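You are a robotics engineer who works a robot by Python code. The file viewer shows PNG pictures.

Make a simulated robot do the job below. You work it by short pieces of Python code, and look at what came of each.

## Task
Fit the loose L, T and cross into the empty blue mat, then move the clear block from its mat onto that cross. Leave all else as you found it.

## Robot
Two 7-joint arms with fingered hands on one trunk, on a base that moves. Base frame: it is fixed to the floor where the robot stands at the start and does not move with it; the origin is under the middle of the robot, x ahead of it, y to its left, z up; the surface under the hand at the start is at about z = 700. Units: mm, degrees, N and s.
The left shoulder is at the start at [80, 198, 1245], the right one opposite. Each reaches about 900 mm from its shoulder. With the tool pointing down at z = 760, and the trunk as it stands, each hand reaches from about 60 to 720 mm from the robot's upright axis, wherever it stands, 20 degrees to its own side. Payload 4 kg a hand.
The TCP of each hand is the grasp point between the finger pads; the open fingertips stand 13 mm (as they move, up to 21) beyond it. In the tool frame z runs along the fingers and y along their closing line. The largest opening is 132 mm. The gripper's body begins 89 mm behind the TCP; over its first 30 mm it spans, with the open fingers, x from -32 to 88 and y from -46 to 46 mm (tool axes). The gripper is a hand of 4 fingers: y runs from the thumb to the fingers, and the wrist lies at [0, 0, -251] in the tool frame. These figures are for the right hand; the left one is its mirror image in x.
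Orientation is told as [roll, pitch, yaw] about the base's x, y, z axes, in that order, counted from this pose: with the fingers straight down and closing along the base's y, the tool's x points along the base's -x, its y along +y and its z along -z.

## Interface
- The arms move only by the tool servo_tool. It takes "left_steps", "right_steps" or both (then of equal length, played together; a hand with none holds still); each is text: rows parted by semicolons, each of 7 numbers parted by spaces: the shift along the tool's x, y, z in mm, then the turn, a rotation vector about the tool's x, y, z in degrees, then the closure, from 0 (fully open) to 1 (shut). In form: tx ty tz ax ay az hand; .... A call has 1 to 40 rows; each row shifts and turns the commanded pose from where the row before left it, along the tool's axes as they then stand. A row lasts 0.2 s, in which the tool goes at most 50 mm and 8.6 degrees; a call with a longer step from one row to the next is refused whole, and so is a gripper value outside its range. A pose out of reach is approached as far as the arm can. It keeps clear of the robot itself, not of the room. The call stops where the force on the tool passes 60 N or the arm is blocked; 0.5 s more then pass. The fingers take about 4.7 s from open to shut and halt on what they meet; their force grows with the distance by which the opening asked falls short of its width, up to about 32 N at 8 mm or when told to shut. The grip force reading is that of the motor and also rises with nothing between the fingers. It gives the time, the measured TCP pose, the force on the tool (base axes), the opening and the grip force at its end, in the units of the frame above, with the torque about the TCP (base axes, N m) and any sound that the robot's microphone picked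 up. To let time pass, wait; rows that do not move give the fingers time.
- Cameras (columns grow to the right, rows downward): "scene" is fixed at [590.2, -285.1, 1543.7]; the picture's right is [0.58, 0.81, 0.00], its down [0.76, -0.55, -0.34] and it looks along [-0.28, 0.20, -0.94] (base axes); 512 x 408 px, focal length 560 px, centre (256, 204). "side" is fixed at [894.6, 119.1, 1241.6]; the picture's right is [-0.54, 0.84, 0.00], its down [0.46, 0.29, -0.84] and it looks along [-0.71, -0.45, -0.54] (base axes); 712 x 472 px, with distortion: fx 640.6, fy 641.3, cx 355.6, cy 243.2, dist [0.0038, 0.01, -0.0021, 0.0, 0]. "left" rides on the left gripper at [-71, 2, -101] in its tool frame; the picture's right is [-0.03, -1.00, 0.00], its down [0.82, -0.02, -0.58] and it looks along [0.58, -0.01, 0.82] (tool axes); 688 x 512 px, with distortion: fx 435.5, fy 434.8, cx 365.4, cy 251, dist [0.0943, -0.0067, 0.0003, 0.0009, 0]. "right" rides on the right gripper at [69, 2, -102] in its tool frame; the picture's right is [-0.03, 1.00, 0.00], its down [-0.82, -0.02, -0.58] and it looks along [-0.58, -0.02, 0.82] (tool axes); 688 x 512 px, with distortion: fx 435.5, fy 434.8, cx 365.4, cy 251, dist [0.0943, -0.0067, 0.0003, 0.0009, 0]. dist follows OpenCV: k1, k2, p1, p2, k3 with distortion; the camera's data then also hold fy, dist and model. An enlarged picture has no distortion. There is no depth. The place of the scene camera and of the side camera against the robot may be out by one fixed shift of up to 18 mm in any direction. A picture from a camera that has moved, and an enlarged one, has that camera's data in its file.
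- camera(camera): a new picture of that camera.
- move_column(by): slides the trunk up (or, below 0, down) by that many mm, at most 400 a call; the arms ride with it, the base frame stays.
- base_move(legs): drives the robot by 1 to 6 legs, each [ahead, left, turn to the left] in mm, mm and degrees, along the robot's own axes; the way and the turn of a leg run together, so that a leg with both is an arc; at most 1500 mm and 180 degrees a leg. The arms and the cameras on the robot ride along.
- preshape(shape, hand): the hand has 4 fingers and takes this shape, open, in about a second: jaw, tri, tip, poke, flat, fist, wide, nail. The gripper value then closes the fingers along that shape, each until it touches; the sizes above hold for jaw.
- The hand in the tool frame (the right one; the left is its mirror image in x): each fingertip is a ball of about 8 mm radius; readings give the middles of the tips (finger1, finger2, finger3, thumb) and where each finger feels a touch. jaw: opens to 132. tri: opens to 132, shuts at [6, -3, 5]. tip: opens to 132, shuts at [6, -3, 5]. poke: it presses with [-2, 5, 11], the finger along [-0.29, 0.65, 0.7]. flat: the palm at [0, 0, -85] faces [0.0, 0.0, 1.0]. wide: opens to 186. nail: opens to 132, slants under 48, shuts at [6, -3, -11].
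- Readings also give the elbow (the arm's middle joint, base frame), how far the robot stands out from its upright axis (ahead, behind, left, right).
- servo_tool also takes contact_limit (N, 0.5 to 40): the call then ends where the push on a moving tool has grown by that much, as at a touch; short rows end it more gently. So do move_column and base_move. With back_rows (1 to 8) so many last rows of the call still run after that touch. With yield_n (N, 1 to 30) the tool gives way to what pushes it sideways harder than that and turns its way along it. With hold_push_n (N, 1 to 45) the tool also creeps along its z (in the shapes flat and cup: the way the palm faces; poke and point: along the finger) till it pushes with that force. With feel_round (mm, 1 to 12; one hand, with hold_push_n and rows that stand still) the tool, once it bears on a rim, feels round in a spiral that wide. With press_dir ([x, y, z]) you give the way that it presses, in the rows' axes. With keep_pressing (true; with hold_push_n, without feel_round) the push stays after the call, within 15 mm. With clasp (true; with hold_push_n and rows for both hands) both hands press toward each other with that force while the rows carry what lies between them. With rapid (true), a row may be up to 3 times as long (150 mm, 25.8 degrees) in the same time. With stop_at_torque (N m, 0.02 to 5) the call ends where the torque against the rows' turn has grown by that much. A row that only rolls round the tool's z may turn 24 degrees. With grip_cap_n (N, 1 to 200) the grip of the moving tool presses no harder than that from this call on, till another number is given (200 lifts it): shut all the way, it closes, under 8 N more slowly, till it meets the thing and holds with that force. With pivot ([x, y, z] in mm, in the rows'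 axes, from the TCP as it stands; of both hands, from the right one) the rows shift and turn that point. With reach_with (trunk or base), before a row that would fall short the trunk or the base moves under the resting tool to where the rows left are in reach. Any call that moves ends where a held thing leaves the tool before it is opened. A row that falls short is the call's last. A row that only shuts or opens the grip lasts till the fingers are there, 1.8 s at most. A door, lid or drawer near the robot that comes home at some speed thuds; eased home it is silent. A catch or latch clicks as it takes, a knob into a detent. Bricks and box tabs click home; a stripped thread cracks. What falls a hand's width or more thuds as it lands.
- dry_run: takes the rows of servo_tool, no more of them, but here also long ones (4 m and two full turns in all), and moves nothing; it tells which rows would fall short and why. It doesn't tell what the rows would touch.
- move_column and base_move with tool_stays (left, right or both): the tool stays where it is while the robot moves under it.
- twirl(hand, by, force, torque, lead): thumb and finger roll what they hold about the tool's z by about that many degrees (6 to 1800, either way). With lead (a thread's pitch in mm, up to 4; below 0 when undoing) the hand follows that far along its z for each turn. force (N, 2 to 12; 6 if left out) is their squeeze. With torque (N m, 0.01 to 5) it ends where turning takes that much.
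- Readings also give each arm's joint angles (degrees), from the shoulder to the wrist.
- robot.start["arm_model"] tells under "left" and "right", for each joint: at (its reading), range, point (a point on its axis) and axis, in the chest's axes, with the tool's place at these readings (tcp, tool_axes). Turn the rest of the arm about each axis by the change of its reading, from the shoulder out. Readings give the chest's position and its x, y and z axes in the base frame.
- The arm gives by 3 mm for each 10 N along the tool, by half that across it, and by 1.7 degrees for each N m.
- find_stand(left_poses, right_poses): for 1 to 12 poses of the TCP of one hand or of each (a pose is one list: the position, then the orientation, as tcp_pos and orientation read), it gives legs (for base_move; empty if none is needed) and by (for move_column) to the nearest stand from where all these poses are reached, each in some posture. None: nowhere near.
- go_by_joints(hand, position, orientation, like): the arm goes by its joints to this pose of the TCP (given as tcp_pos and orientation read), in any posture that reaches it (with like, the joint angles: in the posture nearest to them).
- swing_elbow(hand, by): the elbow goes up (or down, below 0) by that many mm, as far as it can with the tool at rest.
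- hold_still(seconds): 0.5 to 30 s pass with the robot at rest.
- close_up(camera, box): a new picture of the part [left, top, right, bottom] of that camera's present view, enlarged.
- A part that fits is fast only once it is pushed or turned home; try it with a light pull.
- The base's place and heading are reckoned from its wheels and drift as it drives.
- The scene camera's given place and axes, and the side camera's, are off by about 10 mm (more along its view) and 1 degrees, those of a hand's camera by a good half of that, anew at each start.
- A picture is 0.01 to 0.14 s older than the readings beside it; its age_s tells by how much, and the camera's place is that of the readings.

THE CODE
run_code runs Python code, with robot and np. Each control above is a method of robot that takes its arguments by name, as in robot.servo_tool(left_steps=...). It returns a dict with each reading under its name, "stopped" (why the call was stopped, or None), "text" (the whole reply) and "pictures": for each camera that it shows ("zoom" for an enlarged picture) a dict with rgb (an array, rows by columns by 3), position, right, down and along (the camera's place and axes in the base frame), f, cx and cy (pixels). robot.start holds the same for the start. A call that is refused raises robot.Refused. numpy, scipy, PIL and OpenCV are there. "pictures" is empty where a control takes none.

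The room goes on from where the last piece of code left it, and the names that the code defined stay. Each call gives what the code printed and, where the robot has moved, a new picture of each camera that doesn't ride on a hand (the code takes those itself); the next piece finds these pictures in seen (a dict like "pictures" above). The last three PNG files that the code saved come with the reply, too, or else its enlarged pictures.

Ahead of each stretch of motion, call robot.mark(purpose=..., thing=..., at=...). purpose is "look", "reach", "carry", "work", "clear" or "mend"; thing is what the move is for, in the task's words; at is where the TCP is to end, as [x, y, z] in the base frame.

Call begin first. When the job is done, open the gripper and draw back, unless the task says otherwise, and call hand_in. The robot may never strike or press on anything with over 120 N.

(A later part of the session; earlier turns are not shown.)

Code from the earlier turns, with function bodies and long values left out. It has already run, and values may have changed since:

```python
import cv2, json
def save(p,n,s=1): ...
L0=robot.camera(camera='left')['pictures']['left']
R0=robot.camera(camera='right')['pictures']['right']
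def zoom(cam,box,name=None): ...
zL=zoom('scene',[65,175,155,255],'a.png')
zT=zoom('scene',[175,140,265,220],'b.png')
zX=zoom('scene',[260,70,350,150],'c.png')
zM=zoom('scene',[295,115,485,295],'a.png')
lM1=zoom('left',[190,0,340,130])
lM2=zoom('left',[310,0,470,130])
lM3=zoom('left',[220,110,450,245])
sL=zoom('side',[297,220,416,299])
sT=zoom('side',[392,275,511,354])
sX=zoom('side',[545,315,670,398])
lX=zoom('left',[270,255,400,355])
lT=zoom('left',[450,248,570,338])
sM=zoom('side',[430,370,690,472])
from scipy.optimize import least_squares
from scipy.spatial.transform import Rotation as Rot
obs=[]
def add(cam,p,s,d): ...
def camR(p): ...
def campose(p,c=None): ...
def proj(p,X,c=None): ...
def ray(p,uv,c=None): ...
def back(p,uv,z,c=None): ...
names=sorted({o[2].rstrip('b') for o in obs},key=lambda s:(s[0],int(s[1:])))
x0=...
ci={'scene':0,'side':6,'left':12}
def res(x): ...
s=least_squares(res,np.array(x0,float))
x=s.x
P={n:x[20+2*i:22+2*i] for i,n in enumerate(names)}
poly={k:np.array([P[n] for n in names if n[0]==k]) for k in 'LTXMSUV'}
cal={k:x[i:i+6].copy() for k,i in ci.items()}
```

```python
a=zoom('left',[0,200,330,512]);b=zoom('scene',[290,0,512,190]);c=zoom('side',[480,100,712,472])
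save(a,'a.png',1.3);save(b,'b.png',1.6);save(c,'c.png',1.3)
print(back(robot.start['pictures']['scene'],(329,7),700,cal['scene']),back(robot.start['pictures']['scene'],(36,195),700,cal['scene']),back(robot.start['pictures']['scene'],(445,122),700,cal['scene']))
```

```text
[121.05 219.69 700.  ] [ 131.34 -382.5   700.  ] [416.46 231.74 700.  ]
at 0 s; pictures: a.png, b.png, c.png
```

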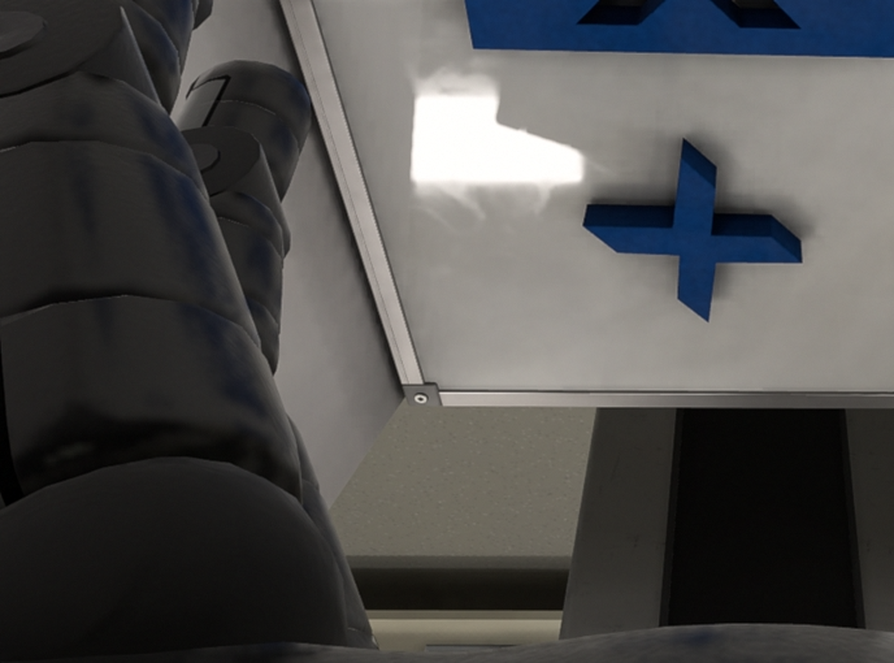

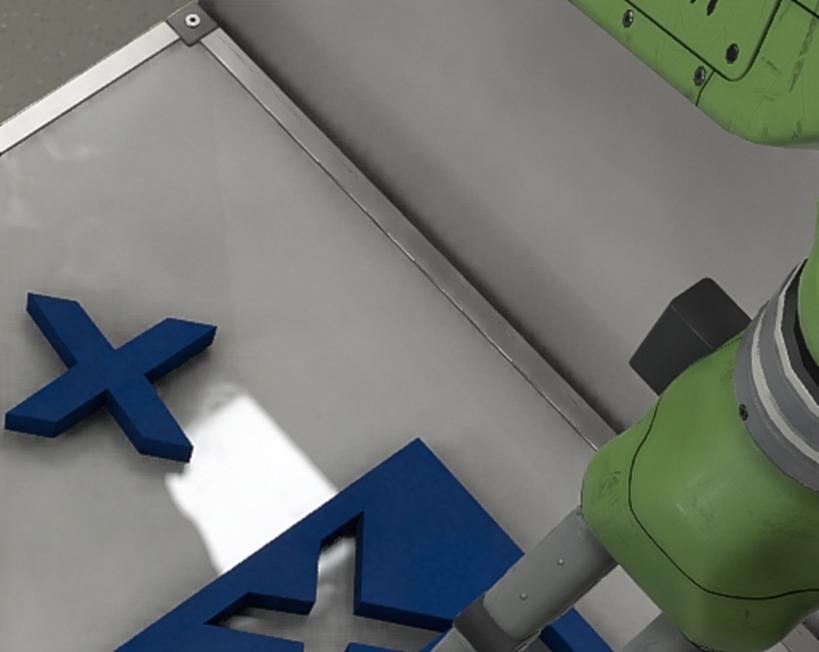

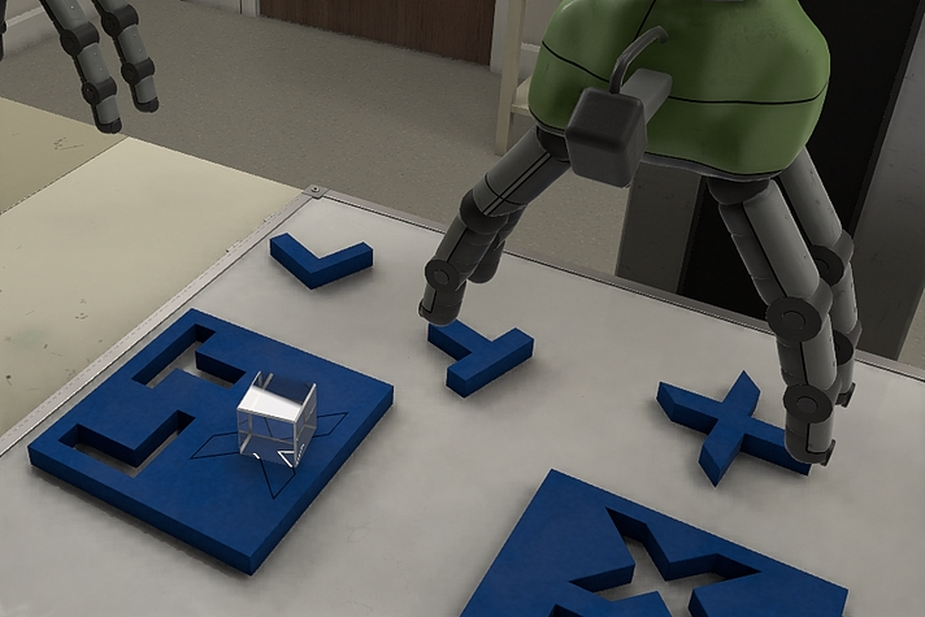

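```python
for uv in [(406,399),(328,505)]:
    t,d=ray(a,np.array(uv)/1.3,cal['left'])
    print('x=110:',t+d*(110-t[0])/d[0],' y=235:',t+d*(235-t[1])/d[1],'z=700',t+d*(700-t[2])/d[2])
for uv in [(0,0),(0,130),(150,430)]:
    t,d=ray(L0,np.array(uv),cal['left'])
    print(uv,' y=235:',t+d*(235-t[1])/d[1])
S0=robot.start['pictures']['scene']
for uv in [(511,50),(440,0),(511,75)]:
    t,d=ray(S0,np.array(uv),cal['scene'])
    print(uv,' y=235:',t+d*(235-t[1])/d[1])
a2=zoom('left',[0,0,250,250]);b2=zoom('scene',[300,0,380,60]);c2=zoom('scene',[400,300,512,408])
save(a2,'a.png',1.3);save(b2,'b.png',1.6);save(c2,'c.png',1.3)
```

```text
x=110: [110.   234.55 694.69]  y=235: [108.91 235.   693.86] z=700 [116.96 231.69 700.  ]
x=110: [110.   256.22 766.43]  y=235: [156.63 235.   795.22] z=700 [  2.44 305.17 700.  ]
(0, 0)  y=235: [557.65 235.   774.73]
(0, 130)  y=235: [499.94 235.   817.98]
(150, 430)  y=235: [188.2 235.  806.2]
(511, 50)  y=235: [433.01 235.   919.86]
(440, 0)  y=235: [309.46 235.   893.71]
(511, 75)  y=235: [453.31 235.   886.92]
at 0 s; pictures: a.png, b.png, c.png
```

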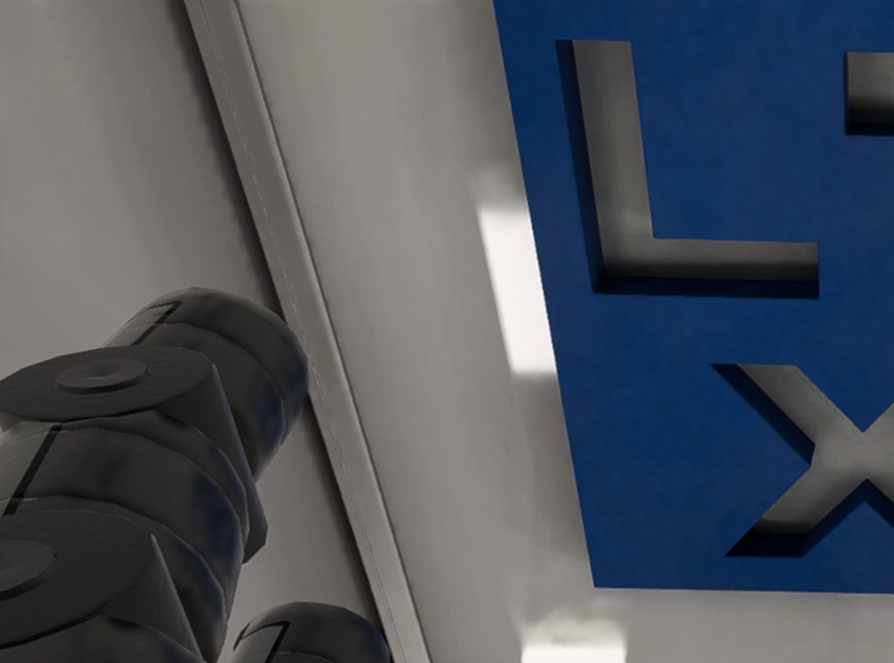

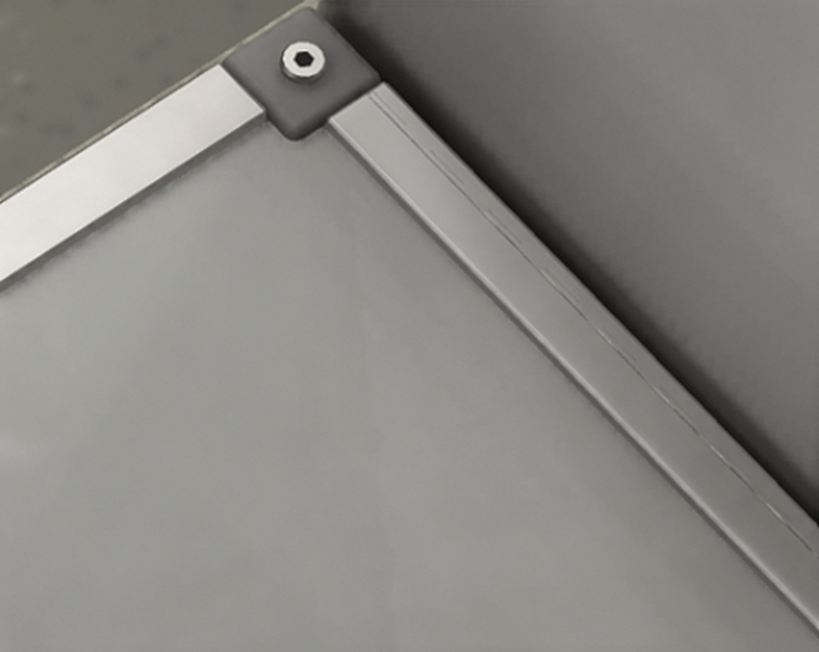

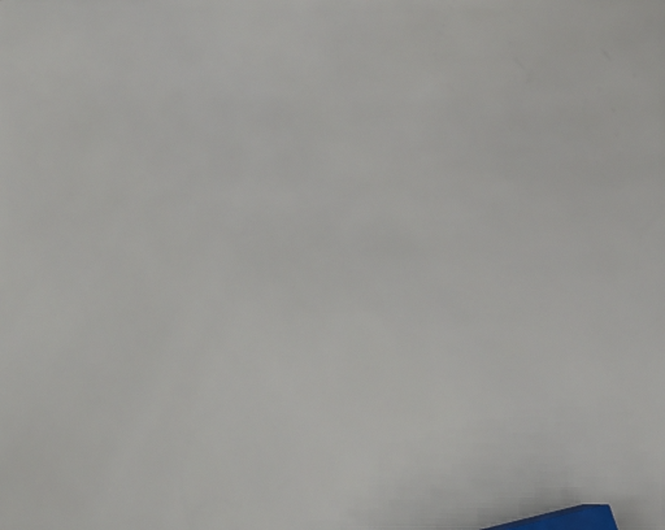

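```python
RT0=np.diag([-1.,1,-1])
def ori2R(o): return Rot.from_euler('xyz',o,degrees=True).as_matrix()@RT0
def R2ori(R): return Rot.from_matrix(R@RT0).as_euler('xyz',degrees=True)
last=robot.start
def meas(h,r=None):
    r=r or last
    return np.array(r[h+'_tcp_pos'],float),ori2R(r[h+'_orientation'])
def rounded(pts,rad):
    pts=[np.array(p,float) for p in pts]; out=[pts[0]]
    for i in range(1,len(pts)-1):
        a,b,c=pts[i-1:i+2]; la,lc=np.linalg.norm(a-b),np.linalg.norm(c-b)
        ra=min(rad,la*(0.6 if i==1 else .5)); rc=min(rad,lc*(0.6 if i==len(pts)-2 else .5))
        p0=b+(a-b)/la*ra; p2=b+(c-b)/lc*rc
        out+=[(1-t)**2*p0+2*t*(1-t)*b+t*t*p2 for t in np.linspace(0,1,15)]
    out.append(pts[-1]); return np.array(out)
def ease(t): return (1-np.cos(np.pi*np.clip(t,0,1)))/2
def path(p0,Ra,pts,Rb,n,g,rad=50,rot=(0,1)):
    C=rounded([p0]+list(pts),rad); s=np.r_[0,np.cumsum(np.linalg.norm(np.diff(C,axis=0),axis=1))]
    rv=Rot.from_matrix(Rb@Ra.T).as_rotvec(); out=[]
    for i in range(1,n+1):
        u=ease(i/n); p=np.array([np.interp(u*s[-1],s,C[:,k]) for k in range(3)])
        w=ease((i/n-rot[0])/(rot[1]-rot[0]))
        out.append((p,Rot.from_rotvec(rv*w).as_matrix()@Ra,g(i/n) if callable(g) else g))
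    return out
def rows(p0,Ra,poses):
    out=[];p,R=p0,Ra
    for q,S,g in poses:
        d=R.T@(q-p); a=np.degrees(Rot.from_matrix(R.T@S).as_rotvec())
        out.append(' '.join('%.3f'%v for v in [*d,*a,g])); p,R=q,S
    return '; '.join(out)
def show(r,h='right'):
    print('stopped:',r['stopped'],'t',r.get('t'))
    for k in r:
        if k.startswith(h) or k in('sound','chest position'): print('  ',k,r[k])
def u2(a): return np.array([np.cos(np.radians(a)),np.sin(np.radians(a))])
Lp=poly['L']; gL=Lp[3]+u2(-113.1)*29.5+u2(-23.1)*9.15; print(gL)
pl,Rl=meas('left'); pr,Rr=meas('right')
lrows=rows(pl,Rl,path(pl,Rl,[[560,135,1230]],ori2R([0,0,0]),22,0))
rrows=rows(pr,Rr,path(pr,Rr,[[*gL,830],[*gL,765]],ori2R([0,0,-113.1]),22,lambda t:0.72*min(1,t*1.2),rad=80))
print(robot.dry_run(left_steps=lrows,right_steps=rrows)['text'])
seq=[([*gL,765],-113),([*gL,715],-113),([*gL,800],-113),([330,-60,800],-56),([528,126,770],0),([528,126,720],0),([528,126,770],0),([279,-156,770],72),([279,-156,715],72),([279,-156,770],72),([501,20,770],0),([501,20,720],0),([501,20,770],0),([264,54,770],-47),([264,54,715],-47),([264,54,770],-47),([427,55,720],0)]
rr=rows(pr,Rr,[(np.array(p,float),ori2R([0,0,y]),.72) for p,y in seq])
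ll=rows(pl,Rl,[(np.array([560,135,1230.]),ori2R([0,0,0]),0)]*len(seq))
print(robot.dry_run(left_steps=ll,right_steps=rr)['text'])
```

```text
[ 248.28 -332.26]
left hand would fall short: row 9, 10, 11, 12, 13, 14, 15, 16, 17, 18, 19, 20 (row 9: joint 3, 6 at its end (1 is at the shoulder); short by 17.0 mm and 0.0 degrees; no clear posture reaches the last pose from here; it does with the base -71.0 mm ahead and 71.0 to the left and the trunk moved by 150.0; with reach_with the robot looks for a place from which the rows are in reach)
right hand would fall short: row 9, 10, 11, 12, 13, 14, 15 (row 9: the arm would meet the robot's body; short by 3.0 mm and 1.0 degrees; another posture of the arm reaches the last pose; with reach_with the robot looks for a place from which the rows are in reach)
left fingertips at the last pose, as now bent (base frame): [[577.0, 209.0, 1227.0], [541.0, 209.0, 1226.0], [541.0, 61.0, 1227.0], [577.0, 61.0, 1227.0]]
right fingertips at the last pose, as now bent (base frame): [[323.0, -343.0, 761.0], [308.0, -376.0, 761.0], [172.0, -318.0, 761.0], [186.0, -285.0, 761.0]]
left hand would fall short: row 1, 2, 3, 4, 5, 6, 7, 8, 9, 10, 11, 12, 13, 14, 15, 16, 17 (row 1: joint 3, 6 at its end (1 is at the shoulder); short by 203.0 mm and 0.0 degrees; no clear posture reaches the last pose from here; it does with the base -71.0 mm ahead and 71.0 to the left and the trunk moved by 150.0; with reach_with the robot looks for a place from which the rows are in reach)
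left fingertips at the last pose, as now bent (base frame): [[577.0, 209.0, 1227.0], [541.0, 209.0, 1227.0], [541.0, 61.0, 1227.0], [577.0, 61.0, 1227.0]]
right fingertips at the last pose, as now bent (base frame): [[408.0, 130.0, 715.0], [444.0, 130.0, 715.0], [444.0, -18.0, 715.0], [408.0, -18.0, 715.0]]
at 0 s; pictures: scene, side
```

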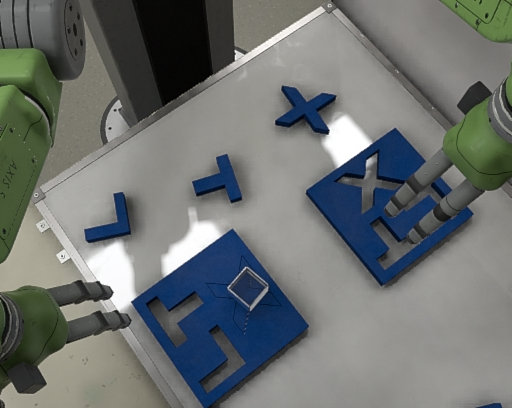

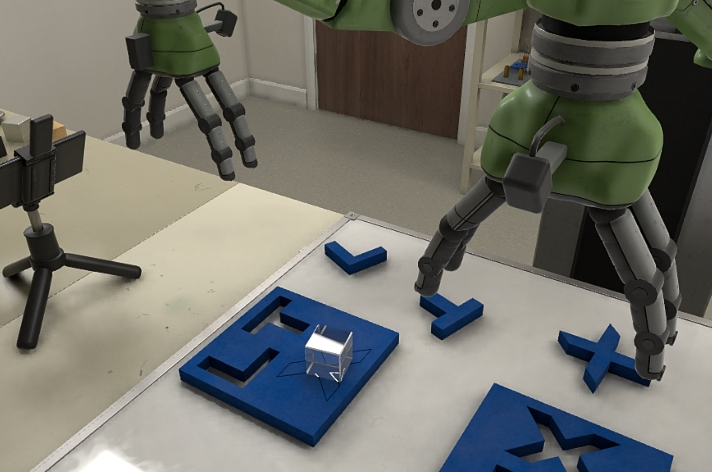

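```python
for tgt,pit in [([620,130,1230],-32),([600,135,1230],-38)]:
  for via in ([[300,-358,790],[*gL,762]],[[*gL,762]]):
    lrows=rows(pl,Rl,path(pl,Rl,[tgt],ori2R([0,pit,0]),22,0))
    rrows=rows(pr,Rr,path(pr,Rr,via,ori2R([0,0,-113.1]),22,lambda t:0.72*min(1,t*1.2),rad=80))
    print(tgt,pit,via); print(robot.dry_run(left_steps=lrows,right_steps=rrows)['text'])
```

```text
[620, 130, 1230] -32 [[300, -358, 790], [np.float64(248.28136843762533), np.float64(-332.2588233583442), 762]]
every row is in reach
left fingertips at the last pose, as now bent (base frame): [[636.0, 204.0, 1237.0], [606.0, 204.0, 1218.0], [606.0, 56.0, 1218.0], [636.0, 56.0, 1237.0]]
right fingertips at the last pose, as now bent (base frame): [[323.0, -344.0, 758.0], [308.0, -377.0, 758.0], [172.0, -319.0, 758.0], [186.0, -285.0, 757.0]]
[620, 130, 1230] -32 [[np.float64(248.28136843762533), np.float64(-332.2588233583442), 762]]
every row is in reach
left fingertips at the last pose, as now bent (base frame): [[636.0, 204.0, 1237.0], [606.0, 204.0, 1218.0], [606.0, 56.0, 1218.0], [636.0, 56.0, 1237.0]]
right fingertips at the last pose, as now bent (base frame): [[322.0, -343.0, 758.0], [308.0, -377.0, 758.0], [172.0, -318.0, 758.0], [186.0, -285.0, 758.0]]
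[600, 135, 1230] -38 [[300, -358, 790], [np.float64(248.28136843762533), np.float64(-332.2588233583442), 762]]
every row is in reach
left fingertips at the last pose, as now bent (base frame): [[616.0, 209.0, 1239.0], [587.0, 209.0, 1217.0], [588.0, 61.0, 1217.0], [616.0, 61.0, 1239.0]]
right fingertips at the last pose, as now bent (base frame): [[323.0, -344.0, 758.0], [308.0, -377.0, 758.0], [172.0, -319.0, 758.0], [186.0, -285.0, 757.0]]
[600, 135, 1230] -38 [[np.float64(248.28136843762533), np.float64(-332.2588233583442), 762]]
every row is in reach
left fingertips at the last pose, as now bent (base frame): [[616.0, 209.0, 1239.0], [587.0, 209.0, 1217.0], [588.0, 61.0, 1217.0], [616.0, 61.0, 1239.0]]
right fingertips at the last pose, as now bent (base frame): [[322.0, -343.0, 758.0], [308.0, -377.0, 758.0], [172.0, -318.0, 758.0], [186.0, -285.0, 758.0]]
at 0 s; pictures: scene, side
```

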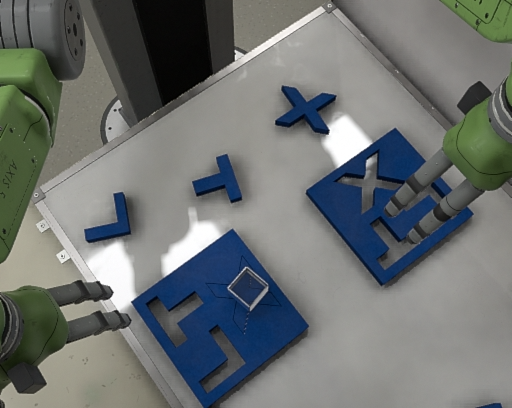

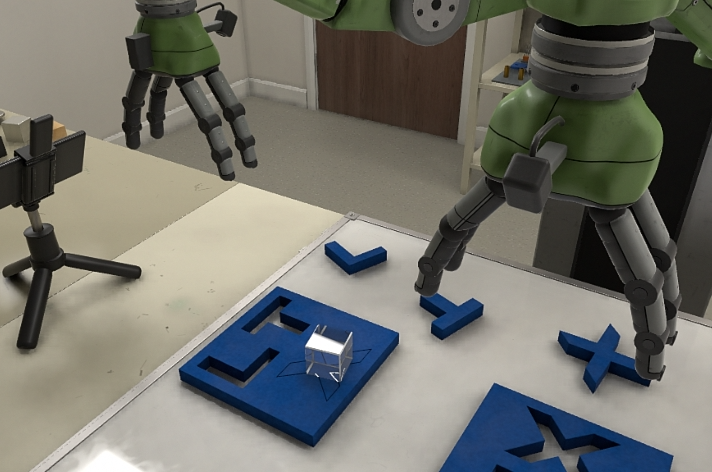

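```python
rN=zoom('right',[440,0,688,260]);zN=zoom('scene',[120,220,320,408]);sN=zoom('side',[170,280,410,455])
save(rN,'a.png',1.5);save(zN,'b.png',2);save(sN,'c.png',1.5)
# keep enlarged start views of both hands for later calibration
hL=zoom('side',[400,230,700,400]); hR=zoom('side',[110,90,270,195]); hRs=zoom('scene',[60,270,150,340]); hLs=zoom('scene',[370,185,450,255])
```

```text
at 0 s; pictures: a.png, b.png, c.png
```

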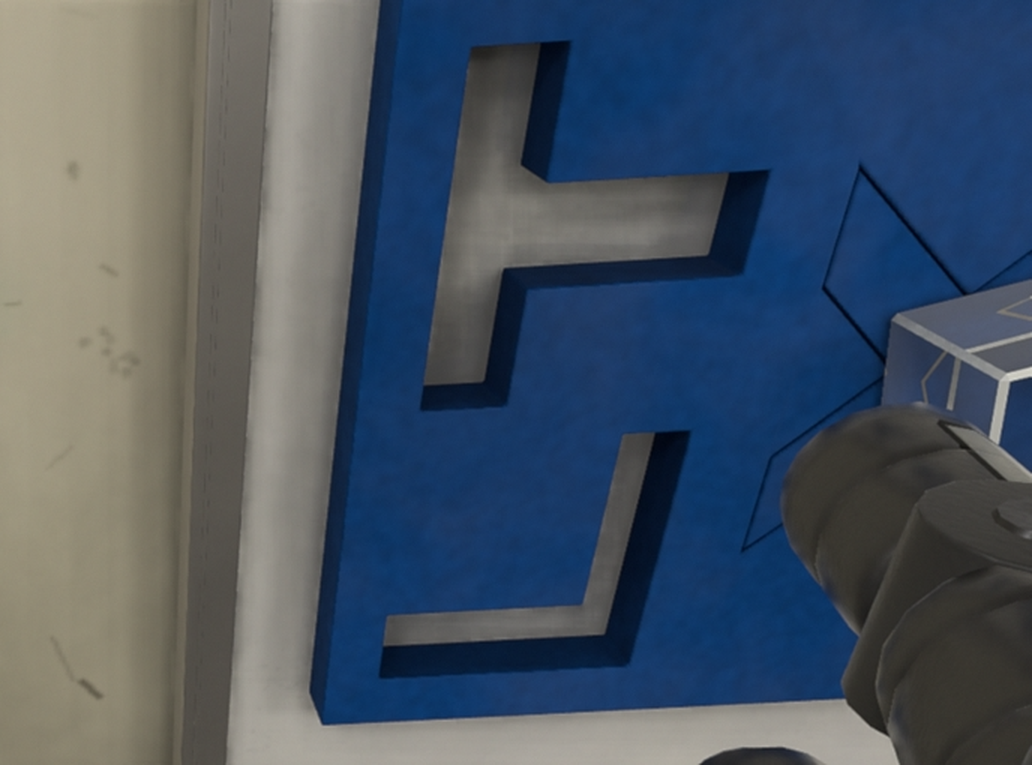

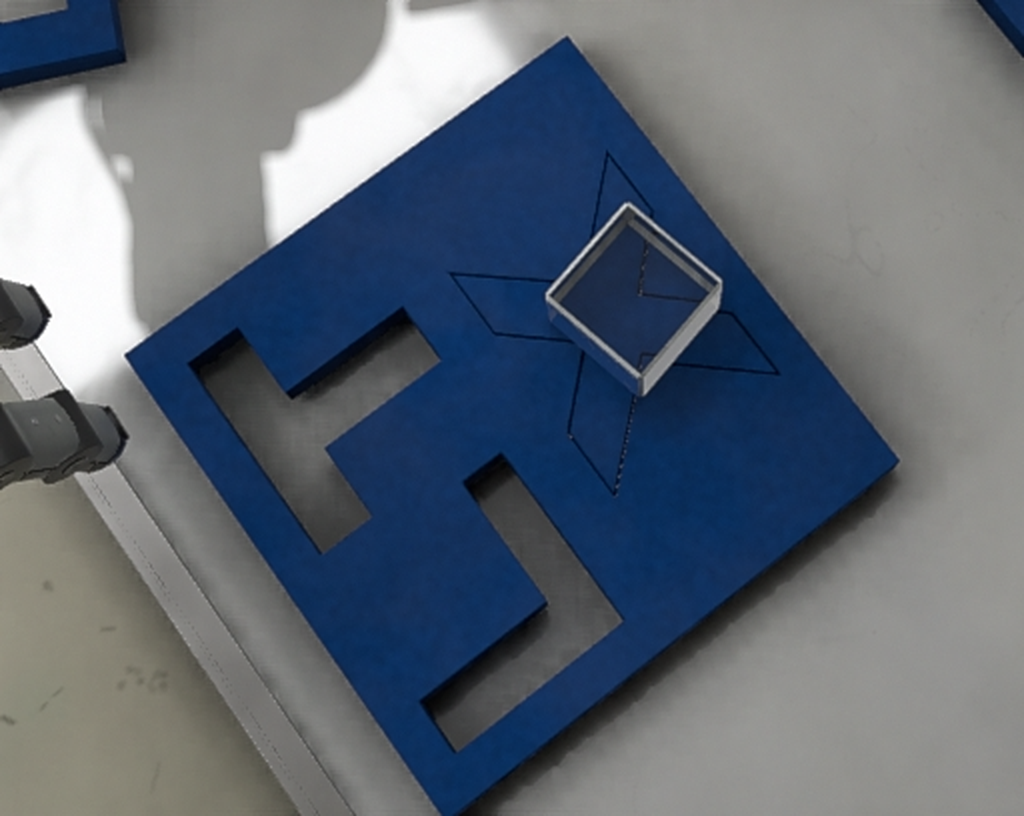

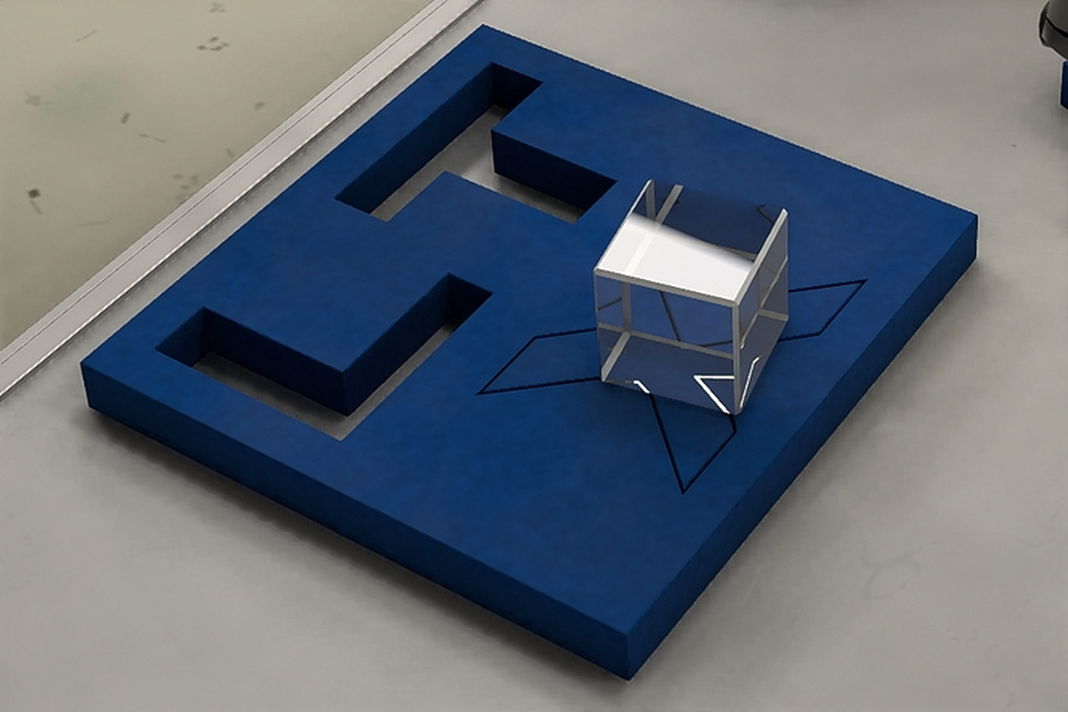

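```python
add('right',rN,1.5,dict(N2=(323,725),N2b=(310,692),W0=(470,47),W1=(572,41),W2=(549,182),W3=(771,169),W4=(742,274),W5=(527,289),W6=(507,404),W7=(420,410),Y0=(628,665),Y1=(691,431),Y2=(623,434),Y3=(583,604),Y4=(385,616),Y5=(379,678)))
add('scene',zN,2,dict(N0=(125,355),N1=(567,36),N3=(899,461),W0=(188,363),W1=(237,327),W2=(287,393),W3=(403,307),W4=(442,359),W5=(326,448),W6=(372,518),W7=(321,555),Y0=(623,620),Y1=(501,452),Y2=(463,481),Y3=(546,602),Y4=(420,702),Y5=(456,753)))
add('side',sN,1.5,dict(N0=(483,24),N1=(978,214),N1b=(976,258),N3=(628,634),N3b=(629,681),N2=(80,362),N2b=(88,406),W0=(493,62),W1=(543,82),W2=(491,131),W3=(617,180),W4=(577,222),W5=(446,171),W6=(387,221),W7=(334,199),Y0=(340,440),Y1=(492,292),Y2=(449,273),Y3=(342,372),Y4=(205,307),Y5=(155,349)))
def BA(verbose=True):
    global P,poly,cal,ZB,ZT
    names=sorted({o[2].rstrip('b') for o in obs},key=lambda s:(s[0],int(s[1:])))
    ci={'scene':0,'side':6,'left':12,'right':18}
    x0=[0]*24+[700,716]
    for n in names:
        o=[o for o in obs if o[2]==n][0]; x0+=list(back(o[1],o[3],716)[:2])
    groups={}
    for cam,p,k,uv in obs: groups.setdefault(id(p),(cam,p,[]))[2].append((names.index(k.rstrip('b')),k[-1]=='b',*uv))
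    groups=[(c,p,np.array(l,float)) for c,p,l in groups.values()]
    def res(x):
        r=[];Q=x[26:].reshape(-1,2)
        for cam,p,l in groups:
            X=np.c_[Q[l[:,0].astype(int)],np.where(l[:,1]>0,x[24],x[25])]
            r.append((proj(p,X,x[ci[cam]:ci[cam]+6])-l[:,2:]).ravel())
        r.append(x[:24]/np.array([6,6,10,.6,.6,.6]*2+[3,3,4,.35,.35,.35]*2))
        return np.concatenate(r)
    s=least_squares(res,np.array(x0,float),loss='soft_l1',f_scale=1.5);x=s.x
    P={n:x[26+2*i:28+2*i] for i,n in enumerate(names)}
    poly={k:np.array([P[n] for n in names if n[0]==k]) for k in {n[0] for n in names}}
    cal={k:x[i:i+6].copy() for k,i in ci.items()}; ZB,ZT=x[24:26]
    print(x[:24].reshape(4,6),x[24:26],np.sqrt(np.mean(s.fun**2)))
BA()
Lp=poly['L']; d=Lp[5]-Lp[0]; aL=np.degrees(np.arctan2(d[1],d[0]))
gL=Lp[3]+u2(aL)*29.5+u2(aL+90)*9.15; print(gL,aL)
assert np.linalg.norm(gL-[248.3,-332.3])<10
lposes=path(pl,Rl,[[610,130,1230]],ori2R([0,-34,0]),22,0)
rposes=path(pr,Rr,[[*(gL+[25,-13]),785],[*gL,752]],ori2R([0,0,aL]),22,lambda t:0.72*min(1,t*1.2),rad=80)
dr=robot.dry_run(left_steps=rows(pl,Rl,lposes),right_steps=rows(pr,Rr,rposes))['text']; print(dr)
if dr.startswith('every row'):
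    robot.mark(purpose='reach',thing='loose L',at=[*map(float,gL),752])
    last=robot.servo_tool(left_steps=rows(pl,Rl,lposes),right_steps=rows(pr,Rr,rposes)); cmd=rposes[-1]
    print(last['text'])
    R1=robot.camera(camera='right')['pictures']['right']; L1=robot.camera(camera='left')['pictures']['left']
    save(R1,'r.png',1.5); save(L1,'l.png',1.5)
```

```text
[[-0.81 -1.04 23.66 -0.77  0.71  0.04]
 [-2.78  8.01 19.24  0.09 -0.14  0.04]
 [-2.43  1.83 -7.54 -0.07  0.31 -0.38]
 [-1.89  0.07  0.78  0.08 -0.44  0.29]] [712.21 728.68] 0.5700307209541843
[ 261.72 -322.14] -112.89177460029853
Traceback (most recent call last):
  File "code13", line 30, in <module>
    assert np.linalg.norm(gL-[248.3,-332.3])<10
           ^^^^^^^^^^^^^^^^^^^^^^^^^^^^^^^^^^^^
AssertionError
at 0 s; pictures: none, as the robot has not moved
```

```python
def tips_world(h,r):
    p,R=meas(h,r); return p+np.array(r[h+'_fingertips'])@R.T
def draw_balls(p,c,C,s=1.5,rad=8,im=None):
    if im is None: im=cv2.resize(p['rgb'],None,fx=s,fy=s,interpolation=cv2.INTER_CUBIC)
    R,t=campose(p,c)
    for X in C:
        d=(X-t)/np.linalg.norm(X-t); e1=np.cross(d,R[:,0]);e1/=np.linalg.norm(e1);e2=np.cross(d,e1)
        an=np.linspace(0,2*np.pi,40); q=proj(p,X+rad*(np.outer(np.cos(an),e1)+np.outer(np.sin(an),e2)),c)*s
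        cv2.polylines(im,[np.round(q*16).astype(np.int32)],True,(255,60,60),1,cv2.LINE_AA,4)
    return im
C=np.r_[tips_world('left',robot.start),tips_world('right',robot.start)]
save(draw_balls(hL,cal['side'],C),'a.png');save(draw_balls(hR,cal['side'],C),'b.png')
save(np.hstack([draw_balls(hRs,cal['scene'],C),draw_balls(hLs,cal['scene'],C)]),'c.png')
```

```text
at 0 s; pictures: a.png, b.png, c.png
```

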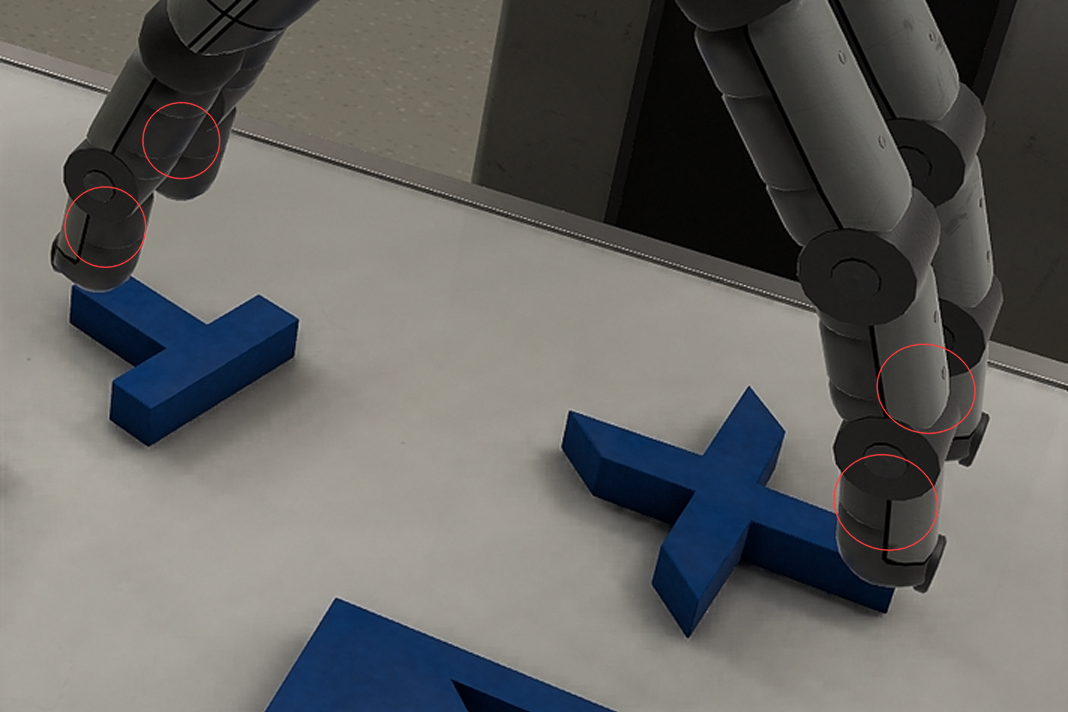

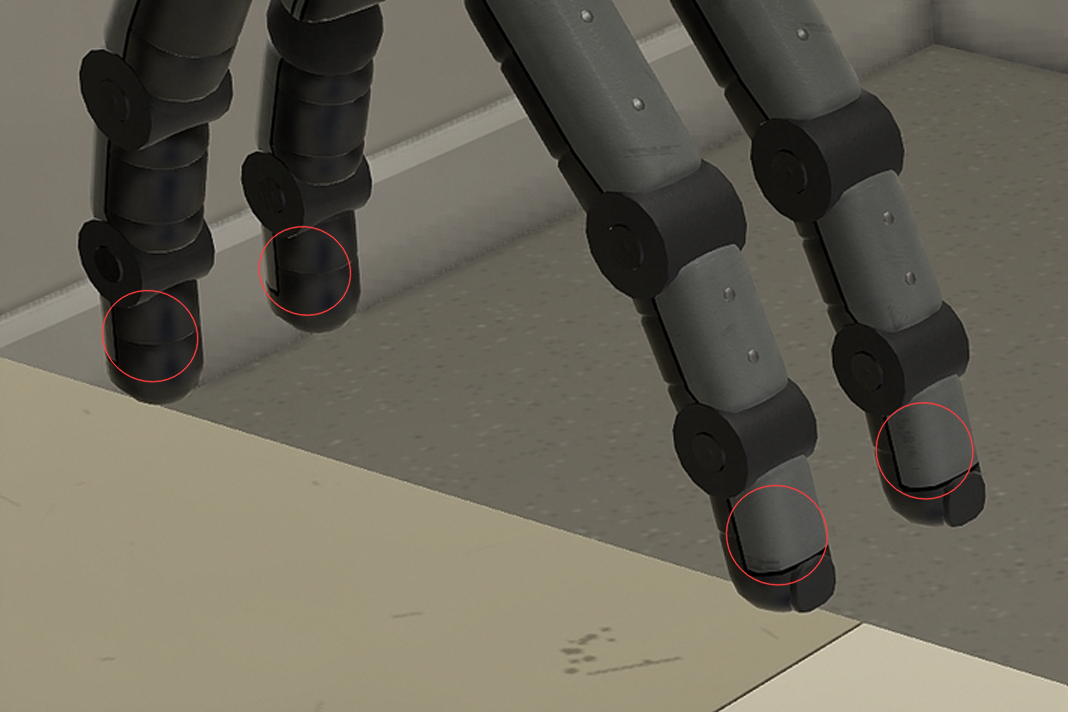

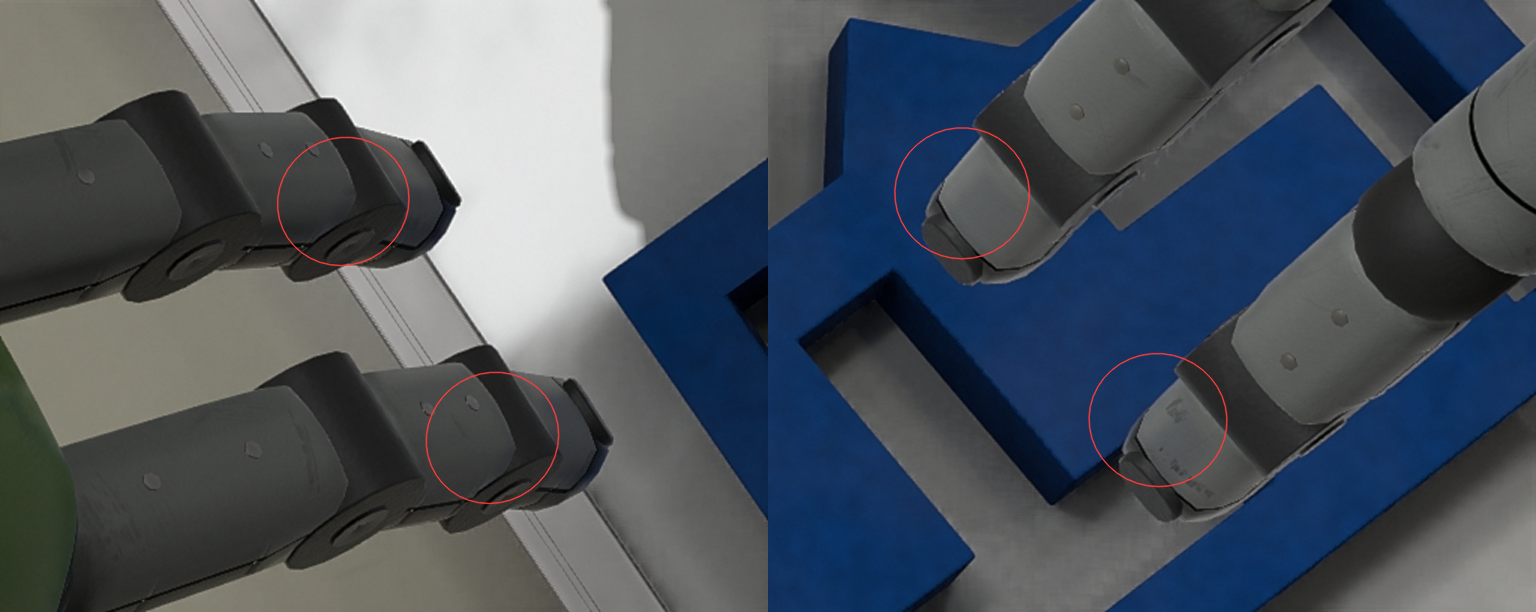

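```python
known=[]
def addtips(cam,p,s,uvs,C):
    q=proj(p,C,cal[cam])*s
    for uv in uvs:
        i=np.argmin(np.linalg.norm(q-uv,axis=1)); known.append((cam,p,C[i],np.array(uv)/s))
addtips('side',hL,1.5,[(98,254),(182,162),(888,541)],C)
addtips('side',hR,1.5,[(156,358),(314,289),(779,562),(930,477)],C)
addtips('scene',hRs,1.5,[(388,200),(542,441)],C)
addtips('scene',hLs,1.5,[(222,220),(418,455)],C)
def BA(verbose=True):
    global P,poly,cal,ZB,ZT
    names=sorted({o[2].rstrip('b') for o in obs},key=lambda s:(s[0],int(s[1:])))
    ci={'scene':0,'side':6,'left':12,'right':18}
    x0=[0]*24+[700,716]
    for n in names:
        o=[o for o in obs if o[2]==n][0]; x0+=list(back(o[1],o[3],716)[:2])
    groups={}
    for cam,p,k,uv in obs: groups.setdefault(id(p),(cam,p,[]))[2].append((names.index(k.rstrip('b')),k[-1]=='b',*uv))
    groups=[(c,p,np.array(l,float)) for c,p,l in groups.values()]
    def res(x):
        r=[];Q=x[26:].reshape(-1,2)
        for cam,p,l in groups:
            X=np.c_[Q[l[:,0].astype(int)],np.where(l[:,1]>0,x[24],x[25])]
            r.append((proj(p,X,x[ci[cam]:ci[cam]+6])-l[:,2:]).ravel())
        for cam,p,X,uv in known: r.append((proj(p,X,x[ci[cam]:ci[cam]+6])[0]-uv)/2.5)
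        r.append(x[:24]/np.array([10,10,15,.7,.7,.7]*2+[3,3,4,.35,.35,.35]*2))
        return np.concatenate(r)
    s=least_squares(res,np.array(x0,float));s=least_squares(res,s.x,loss='soft_l1',f_scale=1.5);x=s.x
    P={n:x[26+2*i:28+2*i] for i,n in enumerate(names)}
    poly={k:np.array([P[n] for n in names if n[0]==k]) for k in {n[0] for n in names}}
    cal={k:x[i:i+6].copy() for k,i in ci.items()}; ZB,ZT=x[24:26]
    sd=np.sqrt(np.diag(np.linalg.inv(s.jac.T@s.jac)))
    print(x[:24].reshape(4,6),x[24:26],np.sqrt(np.mean(s.fun**2)),'sd',sd[18:28])
    print('known res',s.fun[-24-2*len(known):-24]*2.5)
BA()
for k in 'LTXMSUV':
    v=poly[k];e=np.roll(v,-1,0)-v
    print(k); print(np.c_[v,np.linalg.norm(e,axis=1),np.degrees(np.arctan2(e[:,1],e[:,0]))])
save(draw_balls(R0,cal['right'],tips_world('right',robot.start)),'a.png');save(draw_balls(L0,cal['left'],tips_world('left',robot.start)),'b.png')
```

```text
[[-3.63 -3.65 19.55 -0.77  0.5  -0.31]
 [ 0.16  3.26 20.55  0.11 -0.45 -0.18]
 [-1.06  7.48 -6.88 -0.12  0.53 -0.69]
 [-6.17 -0.86 -3.2   0.06 -0.27 -0.01]] [714.09 730.61] 0.6023808040445474 sd [1.8  1.73 1.03 0.25 0.27 0.21 0.76 0.74 0.99 0.59]
known res [ 2.97 -0.99 -1.48  1.88 -2.63 -2.8   1.81  0.11  0.03  2.44  2.09 -0.19  0.52 -0.15 -0.26  4.76 -5.03  1.27  2.78  0.56  1.25 -4.85]
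L
[[ 282.39 -289.77   63.76  157.15]
 [ 223.64 -265.01   14.24 -112.16]
 [ 218.27 -278.2    45.94  -23.09]
 [ 260.53 -296.21   49.51 -112.57]
 [ 241.53 -341.93   17.77  -22.92]
 [ 257.89 -348.85   63.96   67.47]]
T
[[ 263.65 -100.38   18.53 -107.12]
 [ 258.2  -118.09   26.83  -17.83]
 [ 283.74 -126.31   46.09 -106.87]
 [ 270.36 -170.42   20.41  -16.78]
 [ 289.9  -176.31   46.13   72.69]
 [ 303.63 -132.27   26.84  -16.05]
 [ 329.42 -139.68   18.23   72.4 ]
 [ 334.93 -122.3    74.57  162.91]]
X
[[ 214.63   41.36   23.88   43.06]
 [ 232.07   57.67   30.81   -2.08]
 [ 262.86   56.55   30.9    88.21]
 [ 263.83   87.43   23.45   43.26]
 [ 280.91  103.5    44.06  -89.3 ]
 [ 281.45   59.44   43.42   -5.58]
 [ 324.67   55.22   23.76 -137.02]
 [ 307.29   39.02   30.41  176.35]
 [ 276.94   40.95   30.03  -89.48]
 [ 277.22   10.92   23.67 -136.71]
 [ 259.99   -5.3    43.29   91.88]
 [ 258.57   37.97   44.07  175.58]]
M
[[ 383.1   -36.7   179.67   90.74]
 [ 380.78  142.96  179.23    0.73]
 [ 560.    145.25  180.58  -89.84]
 [ 560.52  -35.33  177.42 -179.56]]
S
[[ 395.59    4.21   25.92   90.66]
 [ 395.3    30.13   30.34   44.21]
 [ 417.04   51.28   30.65  136.03]
 [ 394.98   72.56   25.97   91.14]
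 [ 394.47   98.52   44.87  -41.64]
 [ 427.99   68.71   44.55   41.79]
 [ 461.21   98.39   26.08  -89.44]
 [ 461.46   72.32   29.22 -135.64]
 [ 440.57   51.88   28.87  -42.5 ]
 [ 461.86   32.38   26.19  -88.82]
 [ 462.39    6.19   44.4   139.59]
 [ 428.59   34.97   45.11 -137.01]]
U
[[ 546.7    56.97   19.81 -178.68]
 [ 526.9    56.51   26.94  -89.88]
 [ 526.95   29.57   46.51 -178.88]
 [ 480.45   28.67   21.96  -89.49]
 [ 480.65    6.71   46.71    0.68]
 [ 527.36    7.26   26.94  -89.09]
 [ 527.78  -19.67   20.05    1.16]
 [ 547.83  -19.27   76.24   90.85]]
V
[[ 481.07  130.08   65.49  -89.26]
 [ 481.92   64.59   15.87    0.42]
 [ 497.79   64.71   46.2    90.69]
 [ 497.23  110.91   49.78    0.77]
 [ 547.01  111.58   19.29   91.33]
 [ 546.56  130.86   65.49 -179.31]]
at 0 s; pictures: a.png, b.png
```

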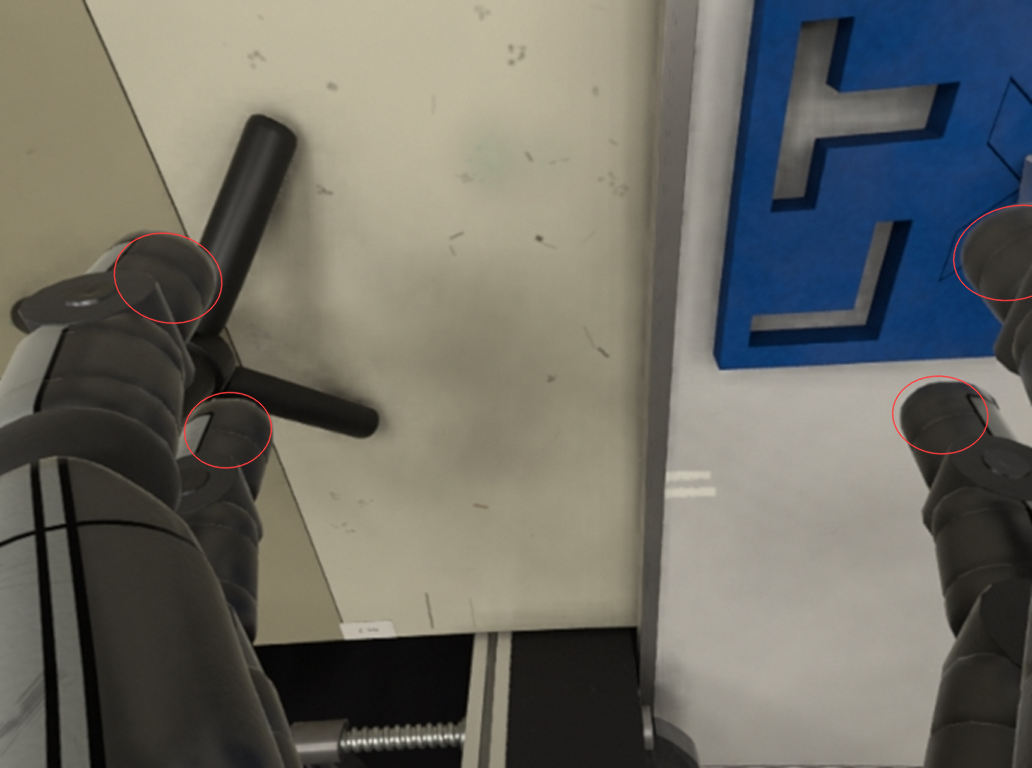

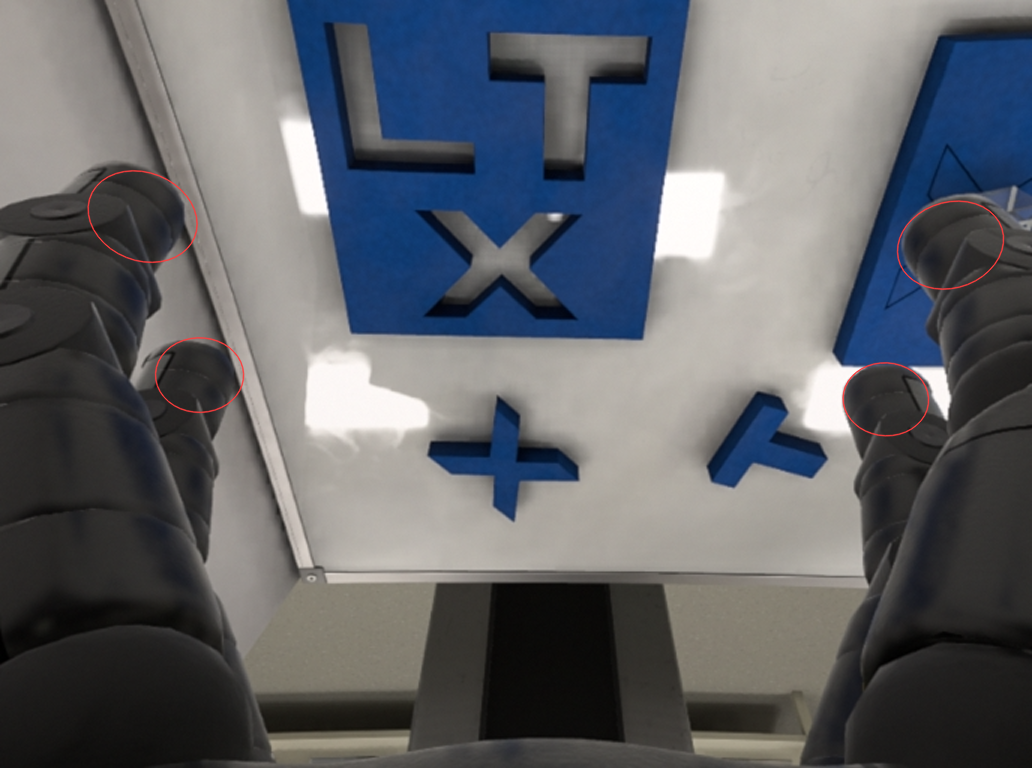

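```python
Lp=poly['L']; d=Lp[5]-Lp[0]; aL=np.degrees(np.arctan2(d[1],d[0]))
gL=Lp[3]+u2(aL)*28.7+u2(aL+90)*8.9; print(gL,aL)
lposes=path(pl,Rl,[[610,130,1235]],ori2R([0,-34,0]),22,0)
rposes=path(pr,Rr,[[*(gL+[25,-13]),793],[*gL,764]],ori2R([0,0,aL]),22,lambda t:0.75*min(1,t*1.2),rad=80)
dr=robot.dry_run(left_steps=rows(pl,Rl,lposes),right_steps=rows(pr,Rr,rposes))['text']; print(dr)
if dr.startswith('every row'):
    robot.mark(purpose='reach',thing='loose L',at=[*map(float,gL),764])
    last=robot.servo_tool(left_steps=rows(pl,Rl,lposes),right_steps=rows(pr,Rr,rposes)); cmd=rposes[-1]
    print(last['text'])
    R1=robot.camera(camera='right')['pictures']['right']; L1=robot.camera(camera='left')['pictures']['left']
    save(draw_balls(R1,cal['right'],tips_world('right',last)),'r.png'); save(L1,'l.png',1.5)
```

```text
[ 257.76 -326.13] -112.52758983338786
every row is in reach
left fingertips at the last pose, as now bent (base frame): [[626.0, 204.0, 1242.0], [596.0, 204.0, 1222.0], [597.0, 56.0, 1222.0], [626.0, 56.0, 1243.0]]
right fingertips at the last pose, as now bent (base frame): [[332.0, -337.0, 760.0], [318.0, -370.0, 760.0], [182.0, -313.0, 759.0], [195.0, -280.0, 759.0]]
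t: 3.0
left_tcp_pos: [571.2, 78.9, 1102.8]
left_orientation: [0.1, -17.0, -0.1]
left_ft_force: [-0.9, -0.3, 0.1]
left_wrist_torque: [0.05, 0.02, 0.0]
left_finger_gap: 132.0
left_gripper_force: 0.1
left_shape: jaw
left_fingertips: [[-17.7, 74.1, 5.4], [17.4, 73.8, 5.3], [17.8, -74.5, 4.7], [-18.0, -74.0, 5.1]]
left_joint angles: [-15.8, 11.6, 96.2, 24.9, 106.8, 157.2, -145.2]
left_elbow: [255.6, 150.7, 1164.5]
right_tcp_pos: [336.0, -370.0, 844.2]
right_orientation: [-0.1, -0.1, -57.4]
right_ft_force: [-0.4, -0.7, 0.1]
right_wrist_torque: [0.03, 0.03, 0.01]
right_finger_gap: 45.1
right_gripper_force: 17.9
right_shape: jaw
right_fingertips: [[18.2, 21.8, 2.0], [-18.4, 21.2, 1.9], [-17.7, -21.9, 1.8], [17.9, -30.4, 3.4]]
right_joint angles: [34.2, -42.3, 77.1, 80.0, 115.9, 152.7, 49.1]
right_elbow: [88.1, -205.5, 1000.3]
left joints allow a turn about the tool's z of: [20.0, -320.0]
right joints allow a turn about the tool's z of: [130.0, 0.0]
trunk travel left (down, up): [-652.0, 188.0]
robot x, y, heading: [1.2, 0.6, 0.2]
stands out: [624.0, 275.0, 280.0, 428.0]
chest position: [3.9, -1.2, 1241.4]
chest axes: [[1.0, 0.0, -0.0023], [0.0, 1.0, 0.001], [0.0023, -0.001, 1.0]]
stops so far: 1
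stopped in row 13 (right hand): the arm was blocked (arm near the robot's body); the commanded pose is now the measured one
at 3 s; pictures: scene, side, r.png, l.png
```

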